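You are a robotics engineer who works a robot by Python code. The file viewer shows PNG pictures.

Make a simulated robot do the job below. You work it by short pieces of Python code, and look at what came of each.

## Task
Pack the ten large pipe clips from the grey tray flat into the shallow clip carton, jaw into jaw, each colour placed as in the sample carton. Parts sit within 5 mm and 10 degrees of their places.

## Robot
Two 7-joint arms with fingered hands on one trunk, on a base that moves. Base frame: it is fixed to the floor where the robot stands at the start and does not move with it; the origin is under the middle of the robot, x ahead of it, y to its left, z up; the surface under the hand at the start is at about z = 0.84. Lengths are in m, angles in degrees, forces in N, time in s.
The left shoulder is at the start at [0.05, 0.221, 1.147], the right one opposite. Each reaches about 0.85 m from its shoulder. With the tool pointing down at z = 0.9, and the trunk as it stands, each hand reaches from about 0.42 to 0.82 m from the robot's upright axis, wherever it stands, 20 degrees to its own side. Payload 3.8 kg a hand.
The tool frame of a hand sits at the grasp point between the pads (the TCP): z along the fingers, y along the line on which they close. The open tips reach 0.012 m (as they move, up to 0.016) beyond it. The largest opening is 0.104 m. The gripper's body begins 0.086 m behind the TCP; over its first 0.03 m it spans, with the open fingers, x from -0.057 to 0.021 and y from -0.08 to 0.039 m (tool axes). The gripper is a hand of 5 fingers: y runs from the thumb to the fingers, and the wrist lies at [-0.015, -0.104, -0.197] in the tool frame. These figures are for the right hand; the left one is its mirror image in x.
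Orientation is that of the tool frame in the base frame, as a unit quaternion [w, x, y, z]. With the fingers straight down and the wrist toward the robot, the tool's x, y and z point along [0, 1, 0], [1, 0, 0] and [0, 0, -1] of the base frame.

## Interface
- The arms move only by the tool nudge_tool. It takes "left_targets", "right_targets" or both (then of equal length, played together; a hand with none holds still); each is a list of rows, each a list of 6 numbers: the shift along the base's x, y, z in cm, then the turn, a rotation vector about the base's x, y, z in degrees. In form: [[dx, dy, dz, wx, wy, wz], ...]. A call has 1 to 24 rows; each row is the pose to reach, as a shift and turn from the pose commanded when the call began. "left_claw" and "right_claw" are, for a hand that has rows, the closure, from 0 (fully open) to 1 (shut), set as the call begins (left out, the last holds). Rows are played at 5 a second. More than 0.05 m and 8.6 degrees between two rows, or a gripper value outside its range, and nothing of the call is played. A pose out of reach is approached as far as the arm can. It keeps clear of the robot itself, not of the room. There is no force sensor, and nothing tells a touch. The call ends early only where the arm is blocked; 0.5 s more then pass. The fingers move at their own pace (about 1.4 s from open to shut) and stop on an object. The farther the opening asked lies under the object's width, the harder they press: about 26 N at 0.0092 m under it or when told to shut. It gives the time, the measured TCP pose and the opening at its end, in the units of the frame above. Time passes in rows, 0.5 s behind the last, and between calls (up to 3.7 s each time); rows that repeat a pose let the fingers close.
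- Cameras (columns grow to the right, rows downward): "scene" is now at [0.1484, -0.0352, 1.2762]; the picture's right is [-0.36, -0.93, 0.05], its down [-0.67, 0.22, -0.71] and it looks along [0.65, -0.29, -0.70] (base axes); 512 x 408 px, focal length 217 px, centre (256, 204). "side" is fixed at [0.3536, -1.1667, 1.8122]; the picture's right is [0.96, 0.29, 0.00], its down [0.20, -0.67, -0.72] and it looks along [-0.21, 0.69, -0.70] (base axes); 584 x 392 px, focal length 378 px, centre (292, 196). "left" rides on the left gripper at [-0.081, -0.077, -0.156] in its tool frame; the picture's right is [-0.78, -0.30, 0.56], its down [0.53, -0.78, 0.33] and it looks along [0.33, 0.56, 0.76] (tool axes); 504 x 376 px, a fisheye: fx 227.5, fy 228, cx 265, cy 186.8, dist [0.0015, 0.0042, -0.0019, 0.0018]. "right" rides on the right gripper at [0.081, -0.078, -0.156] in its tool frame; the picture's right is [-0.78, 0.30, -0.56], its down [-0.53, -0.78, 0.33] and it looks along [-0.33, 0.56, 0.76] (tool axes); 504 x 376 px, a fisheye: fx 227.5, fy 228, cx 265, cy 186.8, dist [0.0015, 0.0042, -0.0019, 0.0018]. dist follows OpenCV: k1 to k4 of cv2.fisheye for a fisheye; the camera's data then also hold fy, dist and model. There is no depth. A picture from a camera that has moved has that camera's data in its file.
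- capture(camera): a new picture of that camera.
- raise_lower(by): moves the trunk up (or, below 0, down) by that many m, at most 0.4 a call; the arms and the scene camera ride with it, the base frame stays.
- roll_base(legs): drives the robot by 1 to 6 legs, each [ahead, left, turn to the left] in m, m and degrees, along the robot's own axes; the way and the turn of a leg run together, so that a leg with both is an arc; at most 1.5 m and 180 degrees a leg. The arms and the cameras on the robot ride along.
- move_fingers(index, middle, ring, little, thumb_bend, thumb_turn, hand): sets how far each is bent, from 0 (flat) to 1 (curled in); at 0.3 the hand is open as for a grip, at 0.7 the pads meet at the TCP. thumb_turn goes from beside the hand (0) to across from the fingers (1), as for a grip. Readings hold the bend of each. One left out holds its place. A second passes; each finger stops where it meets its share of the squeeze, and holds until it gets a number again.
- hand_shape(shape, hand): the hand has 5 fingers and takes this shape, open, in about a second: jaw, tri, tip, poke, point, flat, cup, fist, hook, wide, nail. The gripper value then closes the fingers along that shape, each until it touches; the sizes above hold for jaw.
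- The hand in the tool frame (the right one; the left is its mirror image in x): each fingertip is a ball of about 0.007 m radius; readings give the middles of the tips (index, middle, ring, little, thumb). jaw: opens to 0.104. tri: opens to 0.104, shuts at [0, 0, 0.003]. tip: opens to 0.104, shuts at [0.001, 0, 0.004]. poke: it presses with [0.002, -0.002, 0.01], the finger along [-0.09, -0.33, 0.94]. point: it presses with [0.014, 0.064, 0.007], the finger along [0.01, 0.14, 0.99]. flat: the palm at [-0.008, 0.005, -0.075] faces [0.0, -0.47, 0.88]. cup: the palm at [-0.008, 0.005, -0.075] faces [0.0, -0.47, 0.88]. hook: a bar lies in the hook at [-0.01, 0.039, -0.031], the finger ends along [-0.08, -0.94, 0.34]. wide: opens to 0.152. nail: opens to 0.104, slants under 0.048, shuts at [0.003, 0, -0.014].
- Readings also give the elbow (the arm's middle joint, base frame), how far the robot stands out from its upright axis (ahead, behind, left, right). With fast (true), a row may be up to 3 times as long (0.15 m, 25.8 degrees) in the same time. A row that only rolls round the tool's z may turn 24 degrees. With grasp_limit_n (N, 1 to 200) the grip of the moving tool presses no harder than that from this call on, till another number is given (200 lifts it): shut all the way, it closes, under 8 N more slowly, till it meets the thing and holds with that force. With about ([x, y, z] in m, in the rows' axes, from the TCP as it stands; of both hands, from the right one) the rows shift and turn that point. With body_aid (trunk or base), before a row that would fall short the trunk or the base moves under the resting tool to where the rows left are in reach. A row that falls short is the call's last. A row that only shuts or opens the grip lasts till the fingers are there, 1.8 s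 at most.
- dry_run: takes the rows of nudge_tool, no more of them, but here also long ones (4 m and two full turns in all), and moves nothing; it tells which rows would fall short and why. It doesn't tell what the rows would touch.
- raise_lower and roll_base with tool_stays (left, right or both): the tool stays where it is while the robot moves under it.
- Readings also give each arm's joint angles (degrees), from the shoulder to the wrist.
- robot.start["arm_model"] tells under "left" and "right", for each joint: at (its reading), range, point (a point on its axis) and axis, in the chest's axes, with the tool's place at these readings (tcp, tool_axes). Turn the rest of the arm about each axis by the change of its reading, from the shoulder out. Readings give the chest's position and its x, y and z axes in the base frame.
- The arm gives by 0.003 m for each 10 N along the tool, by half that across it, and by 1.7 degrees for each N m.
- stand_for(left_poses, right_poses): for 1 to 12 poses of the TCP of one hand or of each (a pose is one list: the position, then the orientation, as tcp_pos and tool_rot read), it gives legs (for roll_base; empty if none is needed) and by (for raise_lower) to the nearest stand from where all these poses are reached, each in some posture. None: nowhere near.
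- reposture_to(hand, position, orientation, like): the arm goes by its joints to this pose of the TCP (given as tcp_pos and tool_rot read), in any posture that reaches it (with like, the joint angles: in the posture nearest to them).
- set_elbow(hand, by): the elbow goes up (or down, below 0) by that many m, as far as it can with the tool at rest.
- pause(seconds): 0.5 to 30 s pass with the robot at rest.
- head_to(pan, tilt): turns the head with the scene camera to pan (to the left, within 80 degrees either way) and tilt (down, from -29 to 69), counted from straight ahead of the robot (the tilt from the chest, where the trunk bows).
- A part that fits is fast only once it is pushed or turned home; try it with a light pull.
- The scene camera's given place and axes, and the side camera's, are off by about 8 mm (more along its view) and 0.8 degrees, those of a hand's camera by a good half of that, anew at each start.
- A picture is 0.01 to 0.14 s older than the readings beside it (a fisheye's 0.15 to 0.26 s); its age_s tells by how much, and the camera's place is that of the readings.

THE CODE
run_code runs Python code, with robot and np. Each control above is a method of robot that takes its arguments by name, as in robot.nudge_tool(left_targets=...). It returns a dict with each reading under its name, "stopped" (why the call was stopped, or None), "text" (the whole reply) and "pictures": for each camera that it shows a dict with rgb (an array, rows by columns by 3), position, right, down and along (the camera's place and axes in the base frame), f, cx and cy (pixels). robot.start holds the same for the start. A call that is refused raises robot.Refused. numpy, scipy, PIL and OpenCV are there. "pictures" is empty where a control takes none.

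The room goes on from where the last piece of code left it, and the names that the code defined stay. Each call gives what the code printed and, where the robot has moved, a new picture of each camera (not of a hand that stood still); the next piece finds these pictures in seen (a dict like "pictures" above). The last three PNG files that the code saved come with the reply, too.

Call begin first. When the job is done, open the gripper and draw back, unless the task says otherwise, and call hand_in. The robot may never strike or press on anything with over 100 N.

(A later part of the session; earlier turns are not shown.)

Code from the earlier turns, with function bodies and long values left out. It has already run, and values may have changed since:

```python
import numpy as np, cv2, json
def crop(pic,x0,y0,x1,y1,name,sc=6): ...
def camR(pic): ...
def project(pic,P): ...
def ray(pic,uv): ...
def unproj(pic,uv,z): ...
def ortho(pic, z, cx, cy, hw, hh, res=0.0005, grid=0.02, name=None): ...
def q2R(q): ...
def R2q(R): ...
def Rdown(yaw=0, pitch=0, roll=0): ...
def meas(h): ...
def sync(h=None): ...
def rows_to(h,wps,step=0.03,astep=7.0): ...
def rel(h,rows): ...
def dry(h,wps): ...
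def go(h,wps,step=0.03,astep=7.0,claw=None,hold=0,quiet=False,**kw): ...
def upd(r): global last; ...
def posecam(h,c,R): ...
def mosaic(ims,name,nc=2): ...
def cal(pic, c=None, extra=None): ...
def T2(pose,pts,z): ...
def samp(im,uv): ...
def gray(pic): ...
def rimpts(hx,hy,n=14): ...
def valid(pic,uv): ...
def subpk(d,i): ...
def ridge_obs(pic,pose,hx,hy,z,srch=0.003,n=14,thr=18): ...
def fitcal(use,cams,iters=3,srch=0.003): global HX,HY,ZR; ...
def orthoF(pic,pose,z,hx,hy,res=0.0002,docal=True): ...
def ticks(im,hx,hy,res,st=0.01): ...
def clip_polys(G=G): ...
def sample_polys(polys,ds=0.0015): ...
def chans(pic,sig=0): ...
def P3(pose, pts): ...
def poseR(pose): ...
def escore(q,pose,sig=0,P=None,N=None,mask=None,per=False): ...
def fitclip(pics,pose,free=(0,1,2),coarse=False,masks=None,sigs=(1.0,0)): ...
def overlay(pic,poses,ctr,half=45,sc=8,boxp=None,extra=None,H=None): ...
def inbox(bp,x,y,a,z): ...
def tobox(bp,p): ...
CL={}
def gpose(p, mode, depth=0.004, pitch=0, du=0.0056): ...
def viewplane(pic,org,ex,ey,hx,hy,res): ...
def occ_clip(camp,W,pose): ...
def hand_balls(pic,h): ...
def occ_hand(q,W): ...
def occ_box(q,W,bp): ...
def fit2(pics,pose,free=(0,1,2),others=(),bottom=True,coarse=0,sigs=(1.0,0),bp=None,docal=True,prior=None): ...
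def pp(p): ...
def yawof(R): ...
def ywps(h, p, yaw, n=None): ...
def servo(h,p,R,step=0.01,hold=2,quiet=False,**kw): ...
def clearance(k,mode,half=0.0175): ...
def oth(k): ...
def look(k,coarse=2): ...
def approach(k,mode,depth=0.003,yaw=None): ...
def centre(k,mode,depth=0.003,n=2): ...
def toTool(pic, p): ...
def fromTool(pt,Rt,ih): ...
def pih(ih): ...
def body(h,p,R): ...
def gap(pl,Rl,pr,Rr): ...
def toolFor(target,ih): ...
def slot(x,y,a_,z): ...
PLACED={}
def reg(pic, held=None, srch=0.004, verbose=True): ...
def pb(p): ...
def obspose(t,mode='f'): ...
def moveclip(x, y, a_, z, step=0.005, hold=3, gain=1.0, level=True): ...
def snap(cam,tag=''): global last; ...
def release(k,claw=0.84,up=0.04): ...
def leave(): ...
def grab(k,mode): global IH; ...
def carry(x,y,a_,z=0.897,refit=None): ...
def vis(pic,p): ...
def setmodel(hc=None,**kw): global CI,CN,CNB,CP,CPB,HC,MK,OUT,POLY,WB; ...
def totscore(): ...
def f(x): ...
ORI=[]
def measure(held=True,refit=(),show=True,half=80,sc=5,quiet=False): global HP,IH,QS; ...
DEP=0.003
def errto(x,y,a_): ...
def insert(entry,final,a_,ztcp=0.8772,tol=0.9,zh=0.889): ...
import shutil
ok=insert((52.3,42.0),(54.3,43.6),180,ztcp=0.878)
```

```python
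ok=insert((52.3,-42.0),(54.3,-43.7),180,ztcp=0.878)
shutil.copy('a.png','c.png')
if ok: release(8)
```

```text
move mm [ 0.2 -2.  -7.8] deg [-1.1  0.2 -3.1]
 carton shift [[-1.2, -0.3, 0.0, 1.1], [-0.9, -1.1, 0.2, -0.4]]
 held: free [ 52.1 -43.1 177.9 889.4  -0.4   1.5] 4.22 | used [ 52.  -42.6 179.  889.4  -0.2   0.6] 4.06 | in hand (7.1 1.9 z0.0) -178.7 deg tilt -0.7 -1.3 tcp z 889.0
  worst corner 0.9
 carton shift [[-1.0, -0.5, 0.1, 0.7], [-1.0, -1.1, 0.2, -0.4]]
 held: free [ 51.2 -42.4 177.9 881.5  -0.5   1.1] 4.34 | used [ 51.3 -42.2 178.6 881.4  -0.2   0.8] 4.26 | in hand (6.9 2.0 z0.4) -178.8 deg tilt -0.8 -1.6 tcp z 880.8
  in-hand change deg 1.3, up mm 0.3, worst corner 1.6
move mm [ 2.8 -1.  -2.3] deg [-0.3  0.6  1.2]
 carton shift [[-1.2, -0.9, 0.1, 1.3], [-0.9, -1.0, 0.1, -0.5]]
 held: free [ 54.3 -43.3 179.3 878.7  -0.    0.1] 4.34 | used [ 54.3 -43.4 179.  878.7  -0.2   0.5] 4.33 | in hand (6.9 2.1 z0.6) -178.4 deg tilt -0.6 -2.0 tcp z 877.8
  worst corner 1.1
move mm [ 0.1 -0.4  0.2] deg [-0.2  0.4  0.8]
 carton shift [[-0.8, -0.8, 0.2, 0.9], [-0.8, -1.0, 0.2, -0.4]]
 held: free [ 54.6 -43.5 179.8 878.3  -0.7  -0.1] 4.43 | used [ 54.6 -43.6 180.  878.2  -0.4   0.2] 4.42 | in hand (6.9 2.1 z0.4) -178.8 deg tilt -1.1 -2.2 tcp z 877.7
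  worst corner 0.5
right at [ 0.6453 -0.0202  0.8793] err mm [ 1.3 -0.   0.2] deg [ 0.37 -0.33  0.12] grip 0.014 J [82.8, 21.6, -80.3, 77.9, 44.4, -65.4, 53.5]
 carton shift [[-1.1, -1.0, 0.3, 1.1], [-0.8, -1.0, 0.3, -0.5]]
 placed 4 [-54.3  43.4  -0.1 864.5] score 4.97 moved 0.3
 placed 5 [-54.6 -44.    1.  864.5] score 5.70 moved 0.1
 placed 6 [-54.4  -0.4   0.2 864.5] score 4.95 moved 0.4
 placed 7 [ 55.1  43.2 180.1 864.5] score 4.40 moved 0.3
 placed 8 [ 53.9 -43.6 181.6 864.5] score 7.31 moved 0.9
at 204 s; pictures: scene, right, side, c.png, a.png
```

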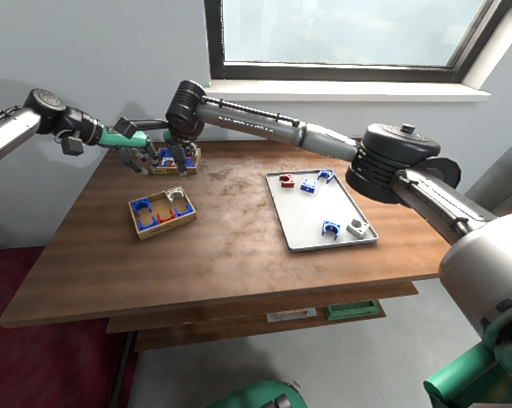

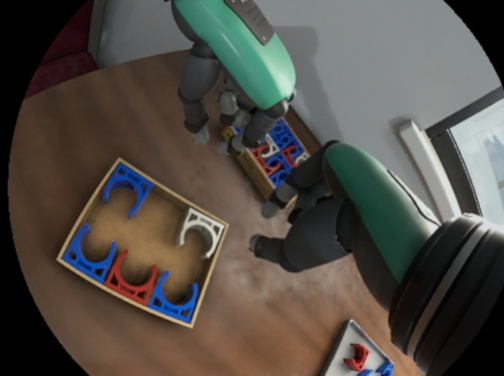

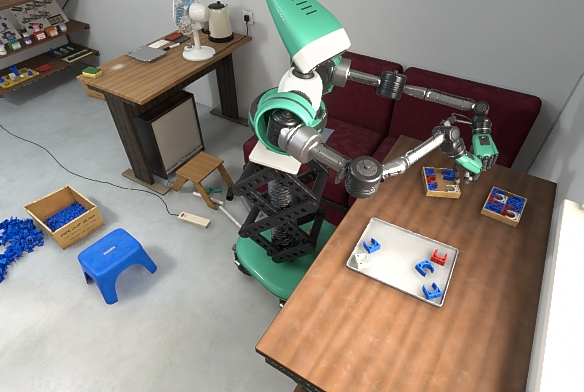

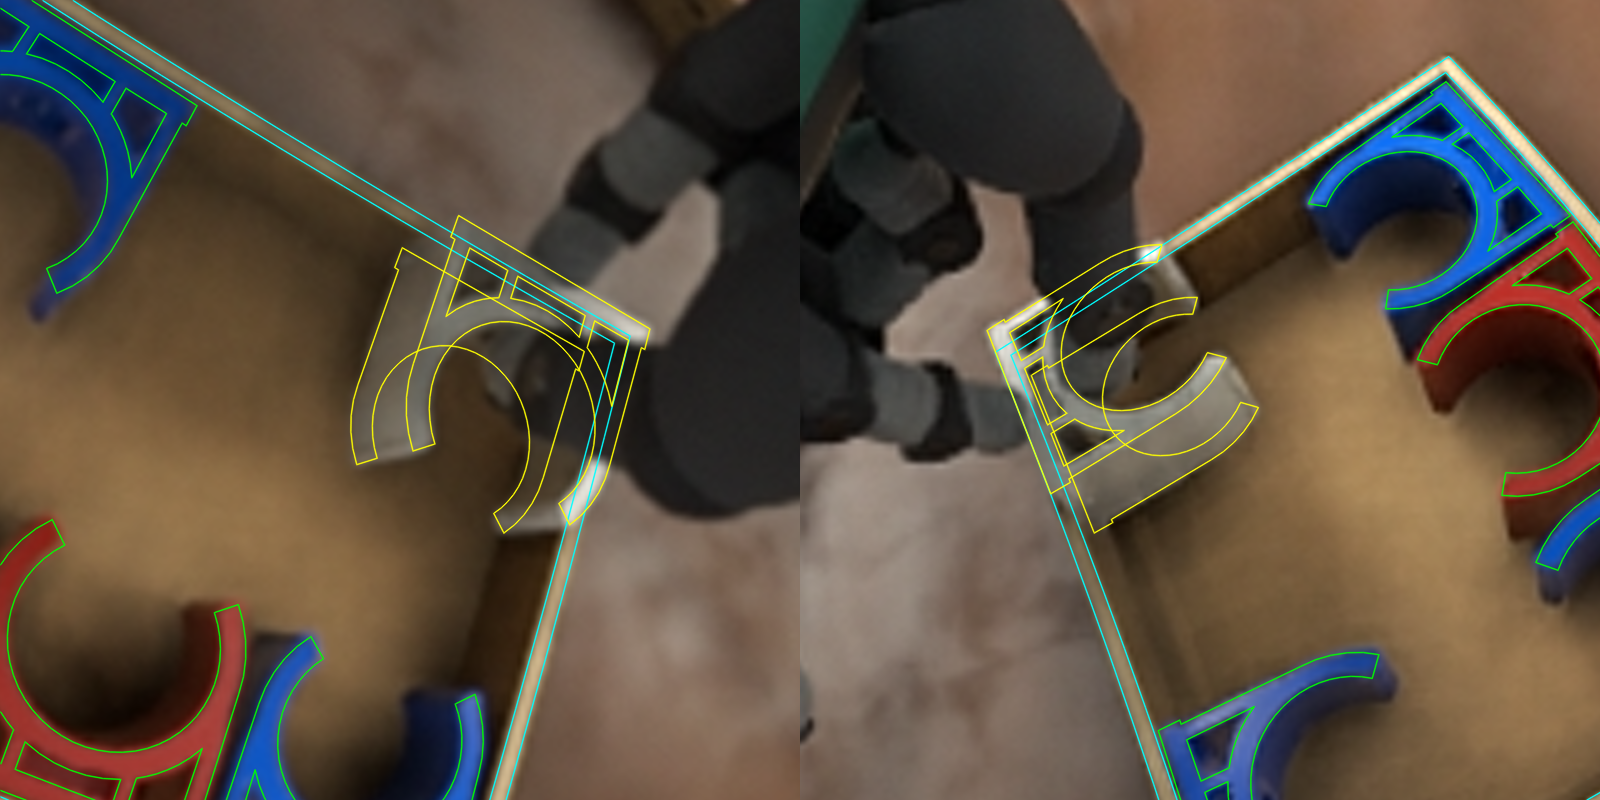

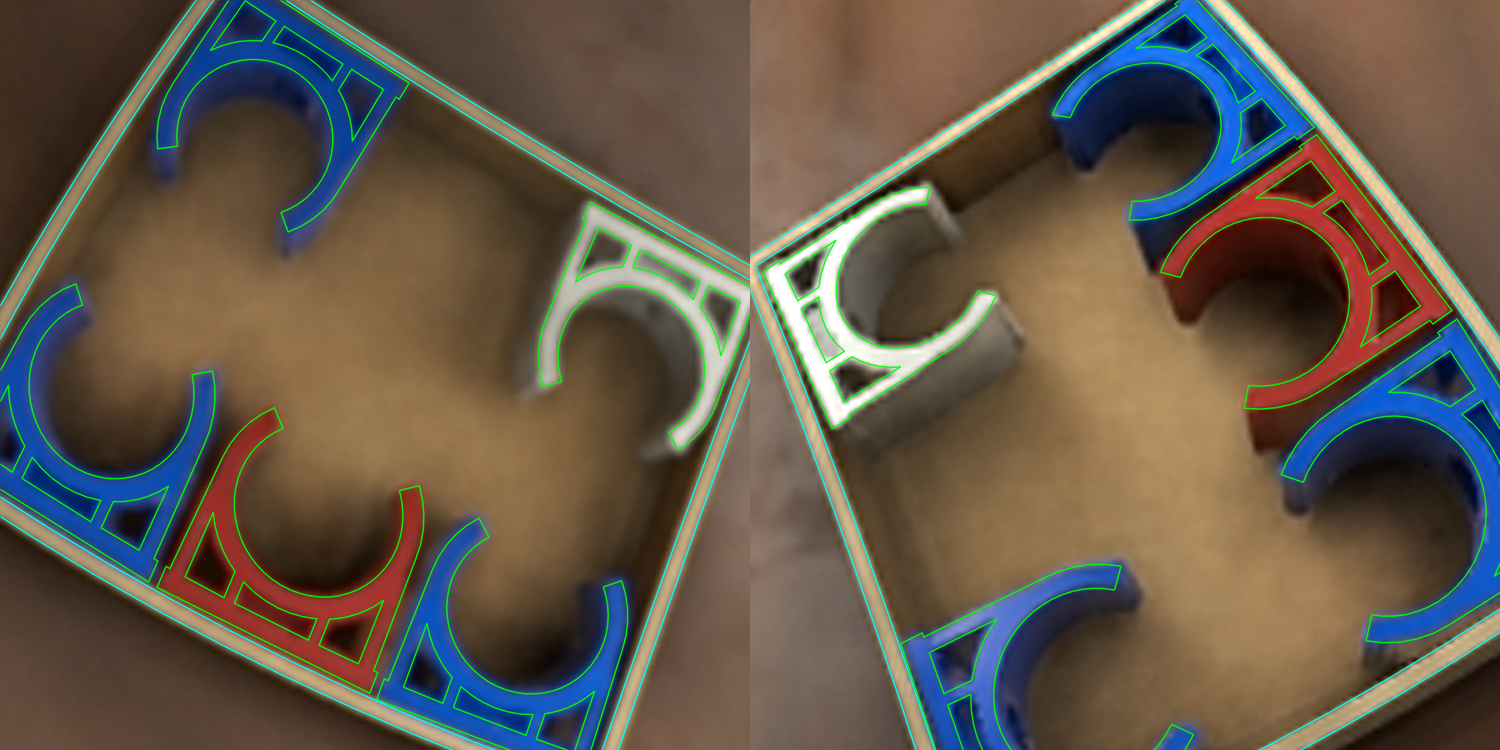

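```python
leave()
CL[9][:2]=0.3969,-0.3741
if approach(9,'t',DEP):
    if grab(9,'t'):
        ORI.clear(); carry(50,-0.2,180,refit=[])
```

```text
right at [ 0.3934 -0.3694  0.8926] err mm [0.5 0.8 1.1] deg [-0.21 -0.09  0.07] grip 0.0173 J [69.4, 94.6, -74.6, 138.5, 43.8, -81.4, 95.7]
 look 9 (396.1 -374.4 z866.0) 135.9 deg score 4.57 moved 0.9 mm
 look 9 (395.9 -374.4 z866.0) 135.8 deg score 4.63 moved 0.2 mm
right at [ 0.3923 -0.3704  0.8688] err mm [ 0.3 -0.6  1.9] deg [ 0.25 -0.24 -0.14] grip 0.0173 J [66.7, 93.4, -76.7, 137.2, 40.2, -79.0, 97.7]
 look 9 (395.2 -374.7 z866.0) 135.9 deg score 4.67 moved 0.8 mm
 off in tool mm [-1.3 -0.   0.9] yaw -0.0
 look 9 (395.3 -374.3 z866.0) 135.9 deg score 4.46 moved 0.4 mm
 off in tool mm [-0.3 -0.3 -0.2] yaw -0.1
tips [0.0012, 0.0093, 0.0045] [-0.0001, -0.0109, 0.0027] 0.0082
in hand (6.3 -0.0 z-0.3) -178.2 deg tilt -0.1 0.2 4.27
in hand (6.5 -0.2 z-0.9) -179.4 deg tilt 1.1 -1.7 4.62 0.0082 [0.0546, -0.5154, 1.1563]
right at [0.6349 0.0234 0.898 ] err mm [ 0.7 -1.2  0.3] deg [ 0.19 -0.03  0.04] grip 0.0081 J [84.3, 16.5, -79.7, 76.3, 45.7, -67.6, 55.2]
[0.3332, -0.2762, 1.0824]
 carton shift [[-1.3, -0.3, 0.2, 0.6], [0.5, -0.2, 0.2, -1.5]]
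 held: free [ 52.1  -1.2 179.3 896.   -1.1  -1.2] 3.98 | used [ 52.1  -1.2 179.3 896.   -1.1  -1.2] 3.98 | in hand (7.0 -0.4 z-1.4) -180.0 deg tilt 0.2 -2.9 tcp z 897.1
at 223 s; pictures: scene, right, left, side, b.png, a.png
```

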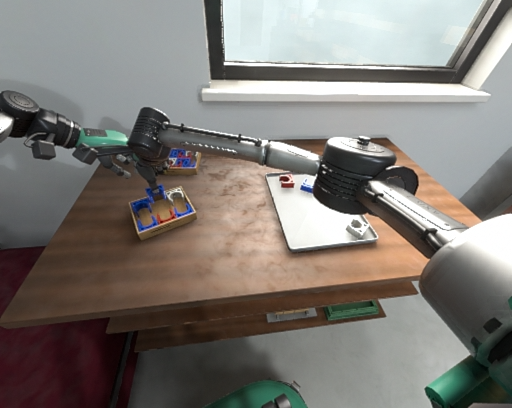

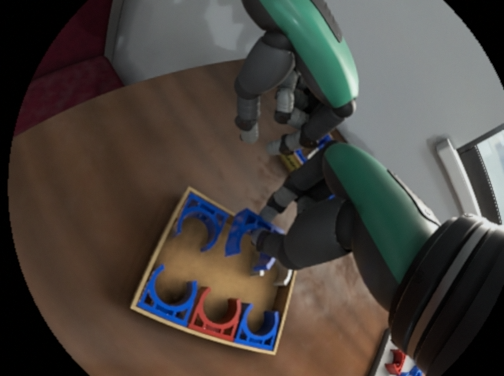

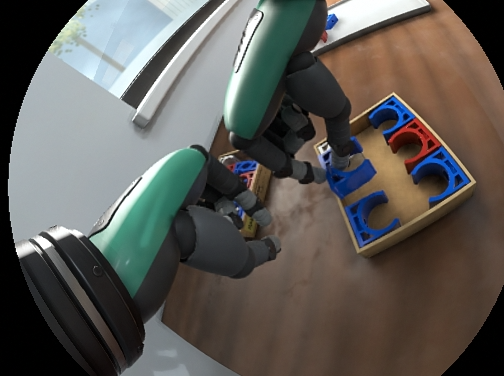

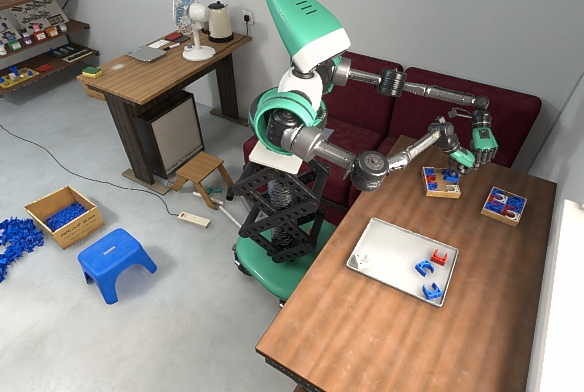

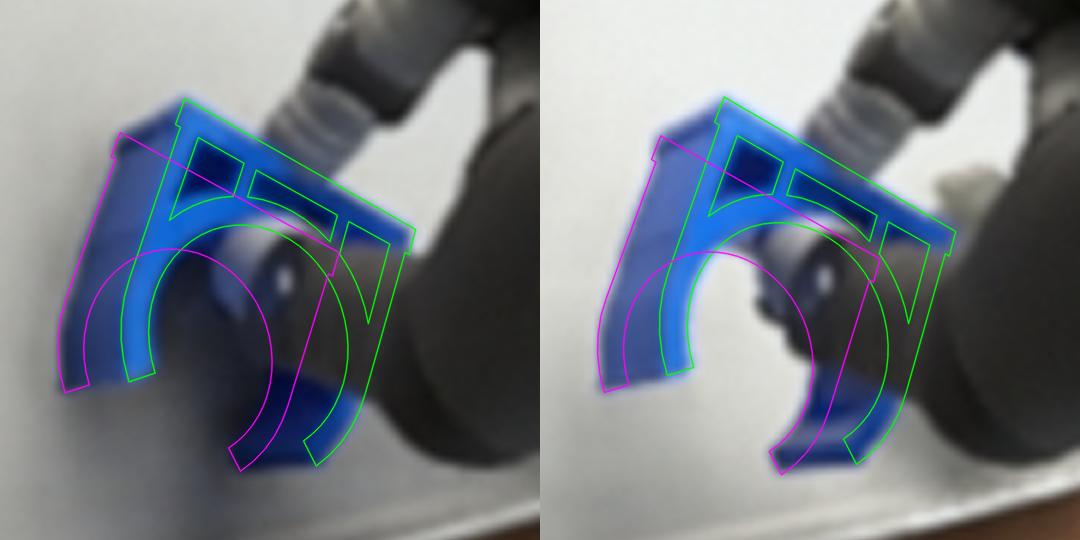

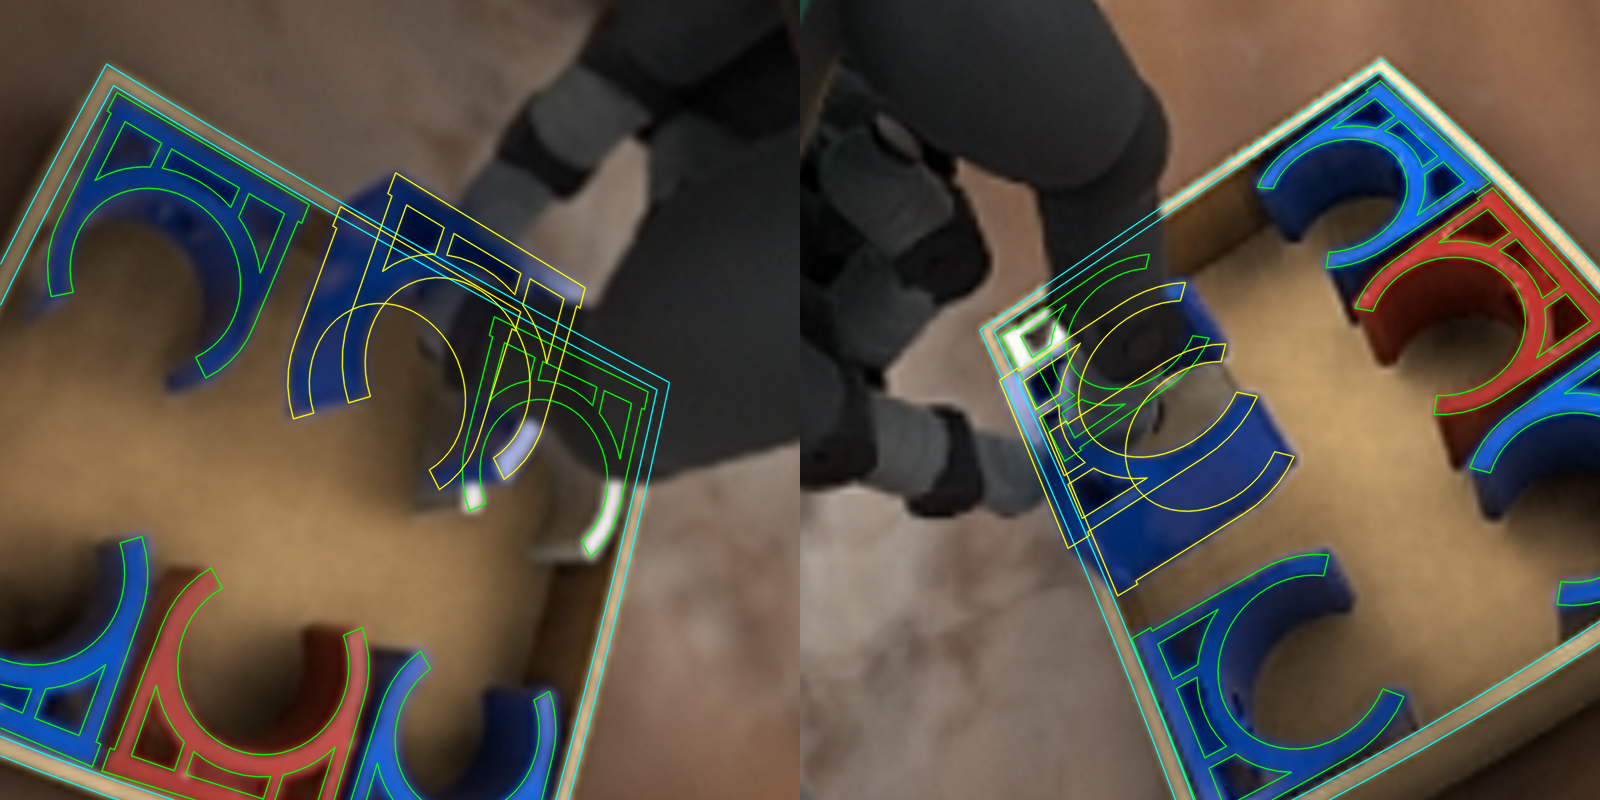

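```python
ok=insert((49.5,-0.2),(54.3,-0.2),180,ztcp=0.878)
shutil.copy('a.png','c.png')
if ok: release(9)
```

```text
move mm [-2.7  0.5 -7.2] deg [-0.9 -1.4  0.7]
 carton shift [[-1.6, 0.2, 0.3, 1.0], [0.6, -0.4, 0.3, -1.4]]
 held: free [ 49.9   0.  179.8 888.7   0.5   0. ] 3.72 | used [ 49.9   0.  180.  888.7   0.3   0. ] 3.71 | in hand (6.9 -0.2 z-0.9) 179.8 deg tilt 0.7 -2.9 tcp z 889.3
  worst corner 0.5
 carton shift [[-0.9, -0.9, 0.3, 0.7], [0.5, -0.4, 0.3, -1.5]]
 held: free [ 49.5   0.1 180.7 881.2   0.5   1. ] 3.55 | used [ 49.6   0.  180.2 881.1   0.3   0.4] 3.56 | in hand (7.1 -0.2 z-1.0) -179.4 deg tilt 0.6 -1.9 tcp z 881.8
  in-hand change deg 1.2, up mm -0.1, worst corner 0.3
move mm [ 4.   0.5 -3.2] deg [ 0.2  0.3 -0.2]
 carton shift [[-0.8, -0.5, 0.3, 0.7], [0.5, -0.3, 0.2, -1.5]]
 held: free [ 53.2  -0.4 179.  877.7   0.3  -0.8] 3.64 | used [ 53.1  -0.3 179.5 877.8   0.3  -0.1] 3.63 | in hand (6.8 -0.2 z-0.8) 179.5 deg tilt 0.7 -3.4 tcp z 878.2
  worst corner 1.5
move mm [ 1.   0.2 -0.1] deg [ 0.2 -0.1  0.4]
 carton shift [[-0.9, -0.9, 0.2, 0.6], [0.5, -0.2, 0.2, -1.5]]
 held: free [ 54.1   0.7 180.1 877.7  -0.2   0.2] 3.63 | used [ 54.1   0.7 180.1 877.7  -0.2   0.1] 3.63 | in hand (6.8 -0.1 z-0.7) 180.0 deg tilt 0.7 -2.5 tcp z 878.1
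  worst corner 1.0
move mm [ 0.3 -0.7 -0.1] deg [-0.2  0.1 -0.1]
 carton shift [[-0.9, -0.8, 0.3, 1.1], [0.5, -0.4, 0.3, -1.5]]
 held: free [ 53.8  -0.4 179.7 877.1   0.2  -1.3] 3.61 | used [ 53.8  -0.5 179.8 877.1   0.3  -0.8] 3.61 | in hand (6.7 -0.1 z-0.8) 179.6 deg tilt 0.6 -3.7 tcp z 877.5
  worst corner 0.9
right at [0.6371 0.0231 0.8793] err mm [ 0.4 -2.   0.4] deg [-0.02  0.22  0.15] grip 0.0156 J [82.6, 16.1, -80.7, 75.3, 43.3, -65.5, 55.1]
 carton shift [[-1.0, -0.4, 0.2, 1.1], [0.7, -0.3, 0.3, -1.6]]
 placed 4 [-54.3  43.4  -0.4 864.5] score 5.40 moved 0.0
 placed 5 [-54.6 -44.    1.1 864.5] score 5.98 moved 0.0
 placed 6 [-54.9  -0.5   0.2 864.5] score 5.27 moved 0.5
 placed 7 [ 54.6  43.5 181.1 864.5] score 4.69 moved 0.5
 placed 8 [ 53.8 -43.5 181.7 864.5] score 7.60 moved 0.1
 placed 9 [ 54.   -0.4 181.6 864.5] score 5.05 moved 0.5
at 232 s; pictures: scene, right, side, c.png, a.png
```

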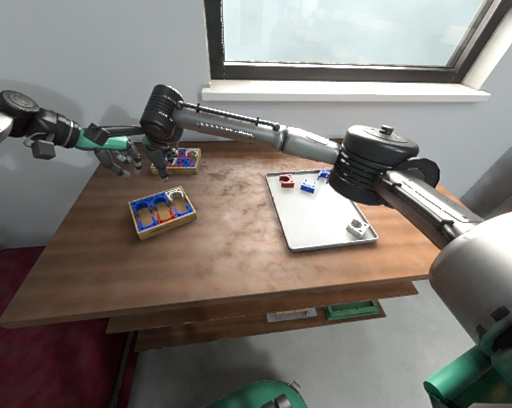

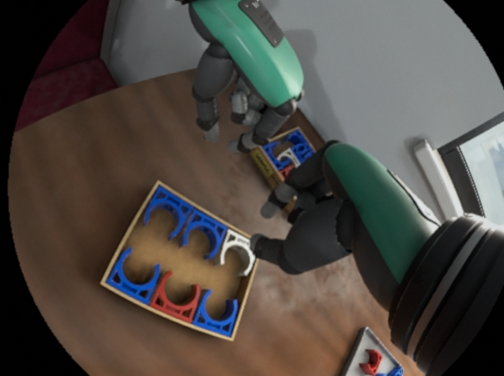

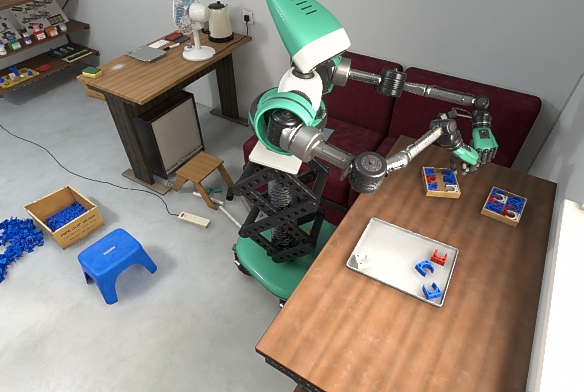

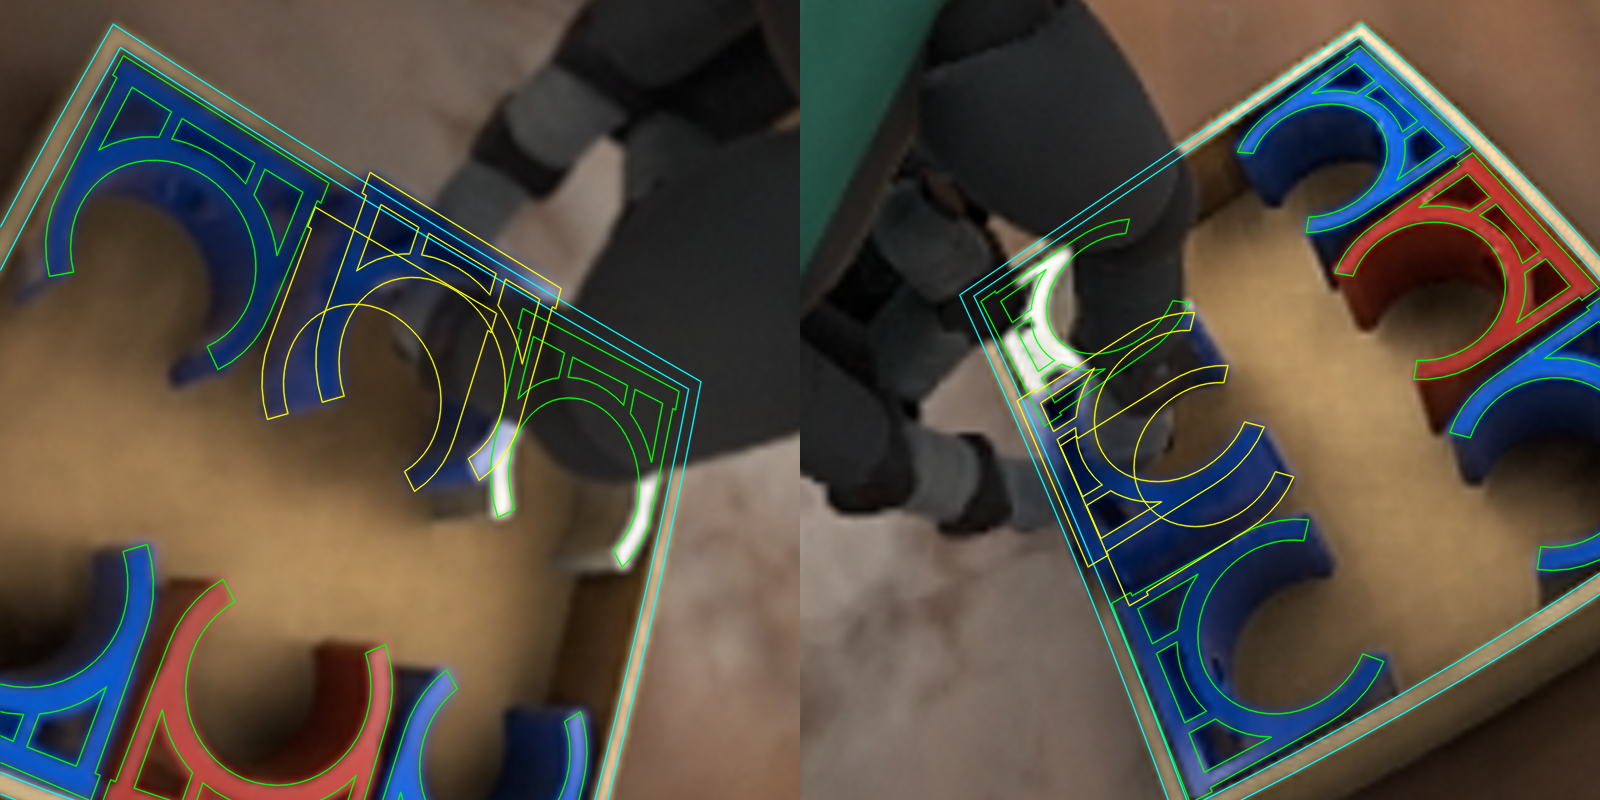

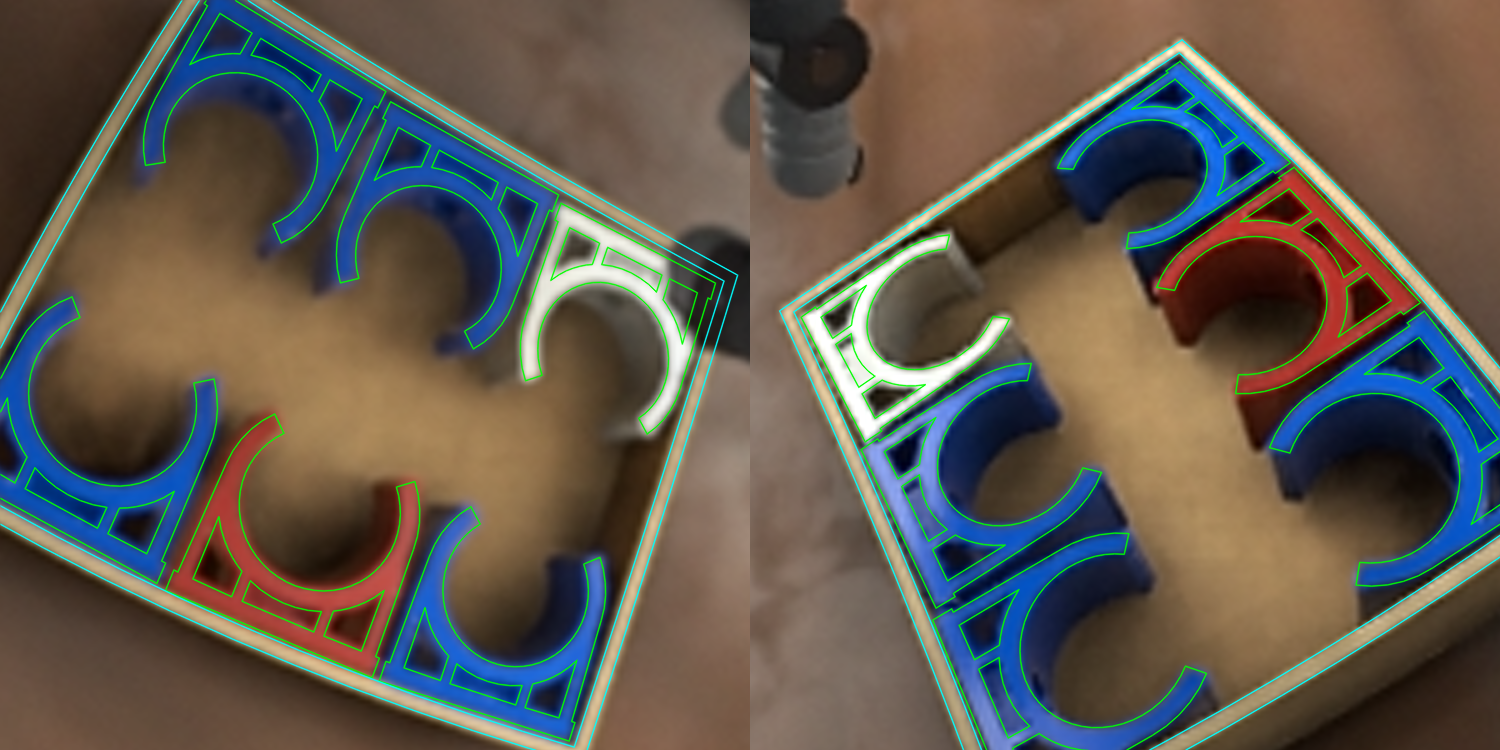

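```python
from scipy.spatial import cKDTree
from matplotlib.path import Path as MPath
```

```text
Traceback (most recent call last):
  File "code46", line 3, in <module>
    from matplotlib.path import Path as MPath
ModuleNotFoundError: No module named 'matplotlib'
at 232 s; pictures: none, as the robot has not moved
```

```python
from scipy.spatial import cKDTree
GT=dict(uc=0.027,ri=0.016,ro=0.0195,hw=0.021,tb=0.004,ang=40.,sw=0.020)
TPOLY=clip_polys(GT)[0]; TP,TN,_=sample_polys([TPOLY],0.00015)
def gapto(p,others):
    A=P3(p,TP)[:,:2]; out={}
    for k,o in others.items():
        B=P3(o,TP)[:,:2]; Nn=np.c_[TN,np.zeros(len(TN))]@poseR(o[:4]).as_matrix().T
        d,i=cKDTree(B).query(A); sg=np.sign(((A-B[i])*Nn[i,:2]).sum(1)); 
        cnt=(P3(o,TPOLY)[:,:2]*1e4).astype(np.float32)
        near=np.where((sg<0)&(d<0.004))[0]; pen=[d[j] for j in near if cv2.pointPolygonTest(cnt,(float(A[j,0]*1e4),float(A[j,1]*1e4)),False)>0]
        v=-max(pen) if pen else d.min()
        if v<0.006: out[k]=round(v*1000,1)
    return out
for y in (-21.5,21.5):
    for x in (-3,0,1,2):
        print(x,y,[gapto(slot(x,y+dy,0,0.8645),PLACED) for dy in (-1,0,1)])
for y in (-21.5,21.5):
    for x in (0,-1,-2):
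        print(x,y,[gapto(slot(x,y+dy,180,0.8645),PLACED) for dy in (-1,0,1)])
```

```text
-3 -21.5 [{8: np.float64(3.4), 9: np.float64(4.3)}, {8: np.float64(2.6), 9: np.float64(5.0)}, {8: np.float64(1.8), 9: np.float64(5.5)}]
0 -21.5 [{8: np.float64(0.9), 9: np.float64(1.9)}, {8: np.float64(0.4), 9: np.float64(2.4)}, {8: np.float64(-0.1), 9: np.float64(2.7)}]
1 -21.5 [{8: np.float64(0.1), 9: np.float64(1.0)}, {8: np.float64(-0.3), 9: np.float64(1.5)}, {8: np.float64(-0.8), 9: np.float64(1.8)}]
2 -21.5 [{8: np.float64(-0.7), 9: np.float64(0.1)}, {8: np.float64(-1.1), 9: np.float64(0.5)}, {8: np.float64(-1.6), 9: np.float64(0.8)}]
-3 21.5 [{7: np.float64(3.7), 9: np.float64(3.7)}, {7: np.float64(4.5), 9: np.float64(2.9)}, {7: np.float64(5.3), 9: np.float64(2.1)}]
0 21.5 [{7: np.float64(1.8), 9: np.float64(1.3)}, {7: np.float64(2.3), 9: np.float64(0.8)}, {7: np.float64(2.8), 9: np.float64(0.3)}]
1 21.5 [{7: np.float64(1.0), 9: np.float64(0.4)}, {7: np.float64(1.4), 9: np.float64(-0.0)}, {7: np.float64(1.9), 9: np.float64(-0.5)}]
2 21.5 [{7: np.float64(0.1), 9: np.float64(-0.4)}, {7: np.float64(0.5), 9: np.float64(-0.7)}, {7: np.float64(1.0), 9: np.float64(-1.2)}]
0 -21.5 [{5: np.float64(2.6), 6: np.float64(2.3)}, {5: np.float64(2.1), 6: np.float64(2.8)}, {5: np.float64(1.5), 6: np.float64(3.2)}]
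-1 -21.5 [{5: np.float64(1.7), 6: np.float64(1.4)}, {5: np.float64(1.3), 6: np.float64(1.9)}, {5: np.float64(0.8), 6: np.float64(2.3)}]
-2 -21.5 [{5: np.float64(0.8), 6: np.float64(0.5)}, {5: np.float64(0.4), 6: np.float64(1.0)}, {5: np.float64(-0.1), 6: np.float64(1.4)}]
0 21.5 [{4: np.float64(1.5), 6: np.float64(2.9)}, {4: np.float64(2.0), 6: np.float64(2.5)}, {4: np.float64(2.5), 6: np.float64(1.8)}]
-1 21.5 [{4: np.float64(0.7), 6: np.float64(2.0)}, {4: np.float64(1.1), 6: np.float64(1.6)}, {4: np.float64(1.6), 6: np.float64(1.1)}]
-2 21.5 [{4: np.float64(-0.2), 6: np.float64(1.1)}, {4: np.float64(0.3), 6: np.float64(0.7)}, {4: np.float64(0.7), 6: np.float64(0.2)}]
at 232 s; pictures: none, as the robot has not moved
```

```python
leave()
if approach(1,'f',DEP):
    if grab(1,'f'):
        ORI.clear(); carry(-3.5,-22.3,0,refit=[])
```

```text
right at [ 0.5887 -0.362   0.8917] err mm [ 2.1 -1.4  0.2] deg [ 0.    0.   -0.12] grip 0.0225 J [78.2, 51.5, -63.1, 53.8, 109.5, -81.9, -76.7]
 look 1 (585.7 -364.9 z866.0) 74.0 deg score 3.85 moved 1.3 mm
 look 1 (586.7 -364.8 z866.0) 74.3 deg score 3.91 moved 0.9 mm
right at [ 0.5886 -0.3588  0.8651] err mm [ 1.5  0.  -1.6] deg [-0.   -0.01  0.16] grip 0.0225 J [75.9, 50.1, -62.9, 51.9, 109.4, -80.7, -79.6]
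 look 1 (586.1 -364.9 z866.0) 74.6 deg score 3.77 moved 0.7 mm
 off in tool mm [ 0.3 -0.7 -0.8] yaw -0.3
 off in tool mm [ 0.3 -0.7 -0.8] yaw -0.3
tips [0.0003, 0.0103, 0.0038] [-0.0003, -0.0123, 0.0025] 0.0088
in hand (-5.4 0.1 z0.2) 1.6 deg tilt 0.0 0.0 3.46
in hand (-5.3 0.6 z1.1) 0.3 deg tilt -1.2 3.0 3.96 0.0089 [0.2452, -0.4298, 1.0902]
right at [ 0.5984 -0.0049  0.8963] err mm [ 1.6 -0.1  0.1] deg [-0.17  0.07  0.01] grip 0.0089 J [79.7, 25.6, -76.9, 91.5, 40.9, -71.5, 58.5]
[0.3127, -0.3221, 1.0702]
 carton shift [[-0.8, -0.6, 0.1, 1.1], [-0.8, -0.7, 0.3, -0.5]]
 held: free [ -2.  -22.3  -0.2 895.3   1.2  -0.2] 4.29 | used [ -2.  -22.2  -0.2 895.3   1.2  -0.2] 4.24 | in hand (-5.1 0.3 z0.4) 0.1 deg tilt 0.1 2.7 tcp z 895.1
at 250 s; pictures: scene, right, left, side, b.png, a.png
```

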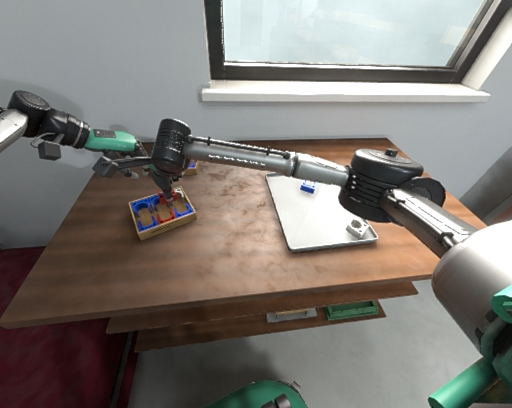

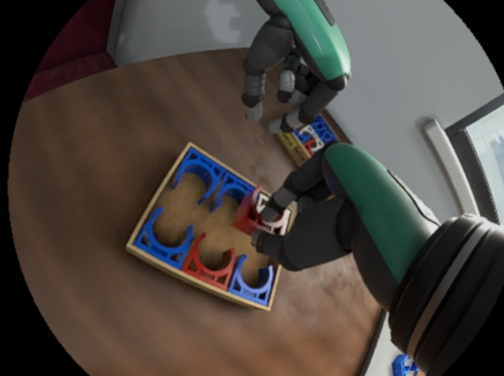

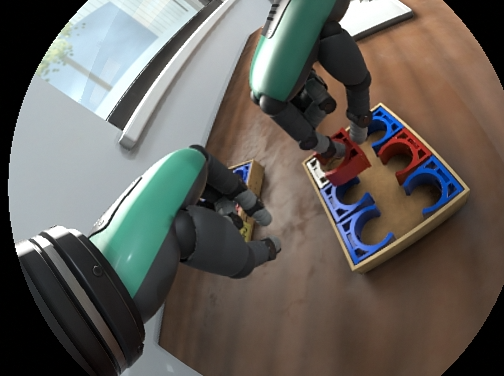

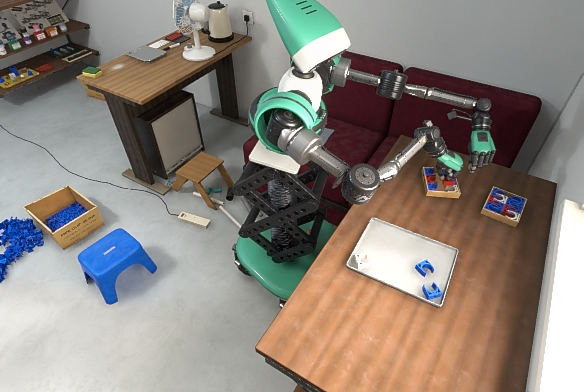

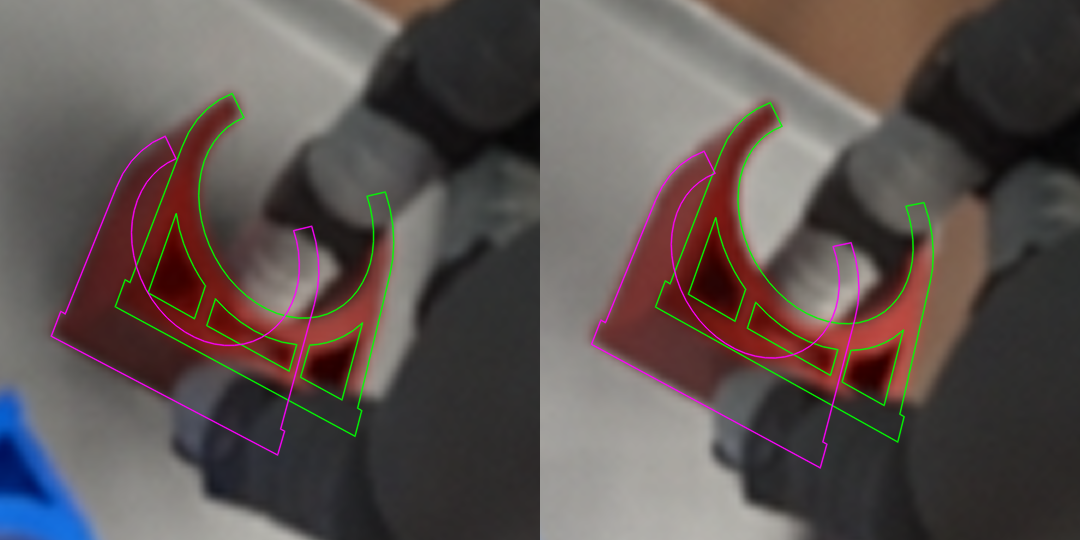

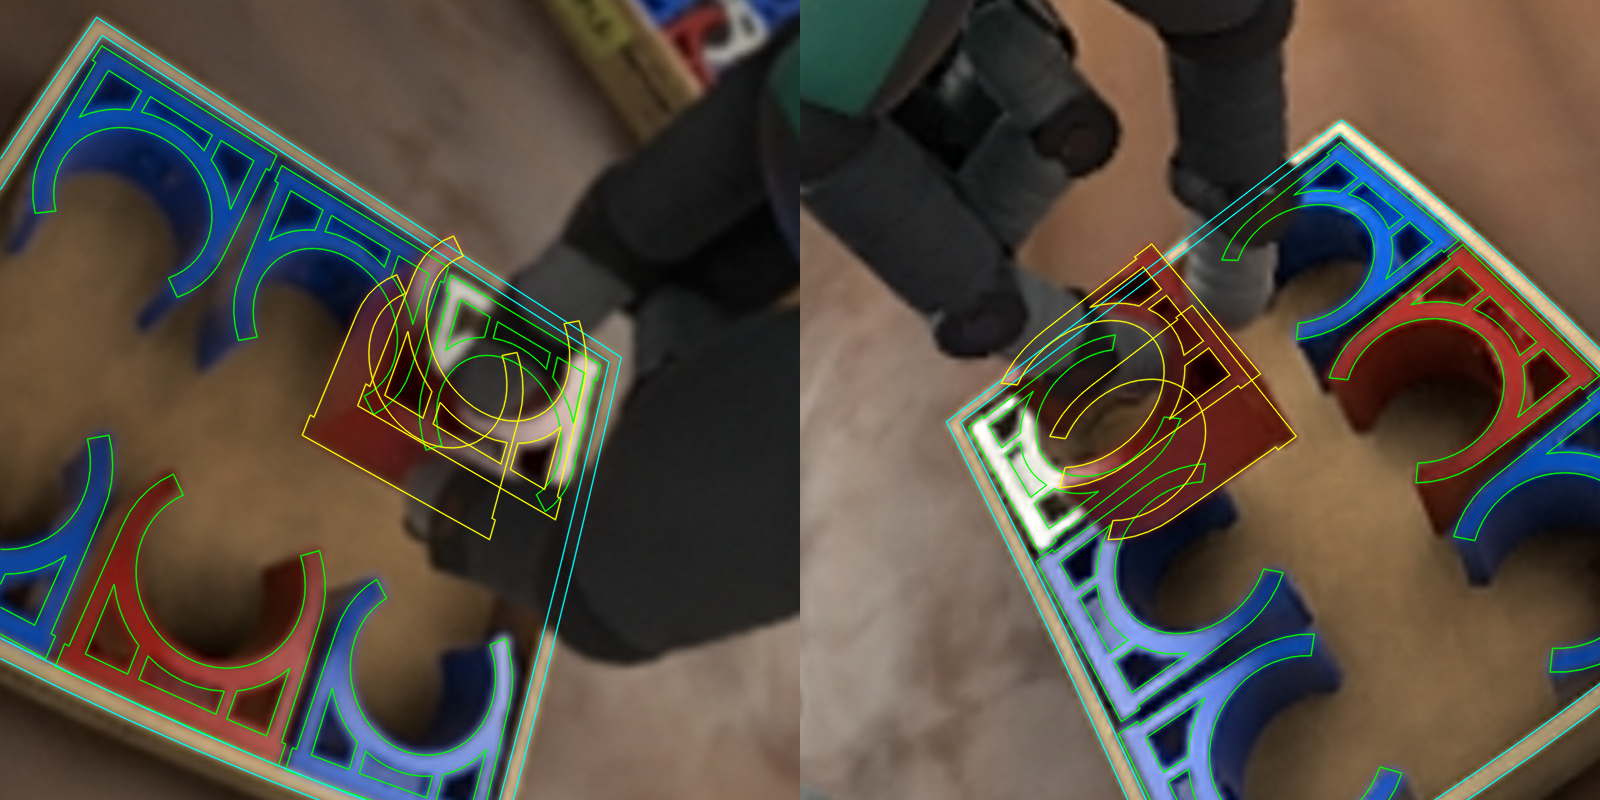

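```python
ok=insert((-3.5,-22.5),(1.4,-22.4),0,ztcp=0.8762,zh=0.888)
shutil.copy('a.png','c.png')
if ok: release(1)
```

```text
move mm [-1.4 -0.5 -7.3] deg [-1.2 -0.   0.2]
 carton shift [[-0.5, -0.1, 0.2, 1.3], [-0.8, -0.8, 0.3, -0.5]]
 held: free [ -3.9 -23.   -0.5 887.6   0.2  -0.6] 4.25 | used [ -3.9 -23.1  -0.4 887.6   0.3  -0.3] 4.24 | in hand (-5.0 0.3 z0.4) -0.0 deg tilt 0.1 2.0 tcp z 887.4
  worst corner 1.0
move mm [0.2 0.5 0.3] deg [-0.2  0.2  0.3]
 carton shift [[-0.8, -0.4, 0.1, 0.6], [-0.7, -0.7, 0.3, -0.6]]
 held: free [ -2.7 -22.3  -0.3 888.6   0.1   0.6] 4.27 | used [ -2.7 -22.4  -0.  888.5   0.2   0. ] 4.26 | in hand (-5.0 0.4 z0.5) -0.4 deg tilt -0.2 3.2 tcp z 888.3
  worst corner 0.9
 carton shift [[-1.5, 0.1, 0.1, 1.0], [-0.7, -0.7, 0.3, -0.6]]
 held: free [ -2.7 -22.   -0.2 880.    0.2   0.2] 4.17 | used [ -2.7 -22.   -0.1 880.    0.2   0. ] 4.17 | in hand (-5.1 0.4 z0.6) -0.2 deg tilt -0.0 2.8 tcp z 879.7
  in-hand change deg 0.2, up mm 0.1, worst corner 1.0
move mm [ 3.5  0.3 -3. ] deg [-0.2 -0.1  0.1]
 carton shift [[-1.1, -0.6, 0.1, 0.9], [-0.7, -0.7, 0.3, -0.6]]
 held: free [  0.4 -22.6  -0.6 877.6  -0.2   1. ] 3.93 | used [  0.5 -22.7  -0.3 877.5  -0.3   0.8] 3.92 | in hand (-5.0 0.4 z0.8) -0.7 deg tilt -0.0 3.4 tcp z 877.0
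  worst corner 1.4
move mm [ 0.7  0.4 -0.6] deg [ 0.3 -0.6  0.3]
 carton shift [[-0.9, -0.2, -0.0, 1.0], [-0.7, -0.7, 0.3, -0.6]]
 held: free [  1.5 -23.1   0.2 876.9  -0.2   0.6] 3.87 | used [  1.5 -23.    0.2 876.8  -0.    0.2] 3.86 | in hand (-5.0 0.4 z0.8) -0.5 deg tilt -0.3 3.7 tcp z 876.3
  worst corner 0.7
right at [ 0.6016 -0.0051  0.8781] err mm [ 1.8 -1.   0.5] deg [ 0.15  0.19 -0.09] grip 0.016 J [79.4, 25.1, -79.3, 89.7, 39.9, -69.0, 58.3]
 carton shift [[-0.4, -0.6, 0.1, 0.5], [-0.6, -0.4, 0.3, -0.8]]
 placed 4 [-54.3  43.4  -0.3 864.5] score 4.97 moved 0.1
 placed 5 [-54.6 -44.    1.1 864.5] score 5.90 moved 0.1
 placed 6 [-54.8  -0.5   0.5 864.5] score 4.74 moved 0.1
 placed 7 [ 55.   43.3 180.1 864.5] score 5.14 moved 0.4
 placed 8 [ 53.8 -43.6 181.7 864.5] score 7.63 moved 0.1
 placed 9 [ 54.   -0.2 181.7 864.5] score 5.72 moved 0.1
 placed 1 [  2.4 -22.8   0.5 864.5] score 4.29 moved 1.0
at 260 s; pictures: scene, right, side, c.png, a.png
```

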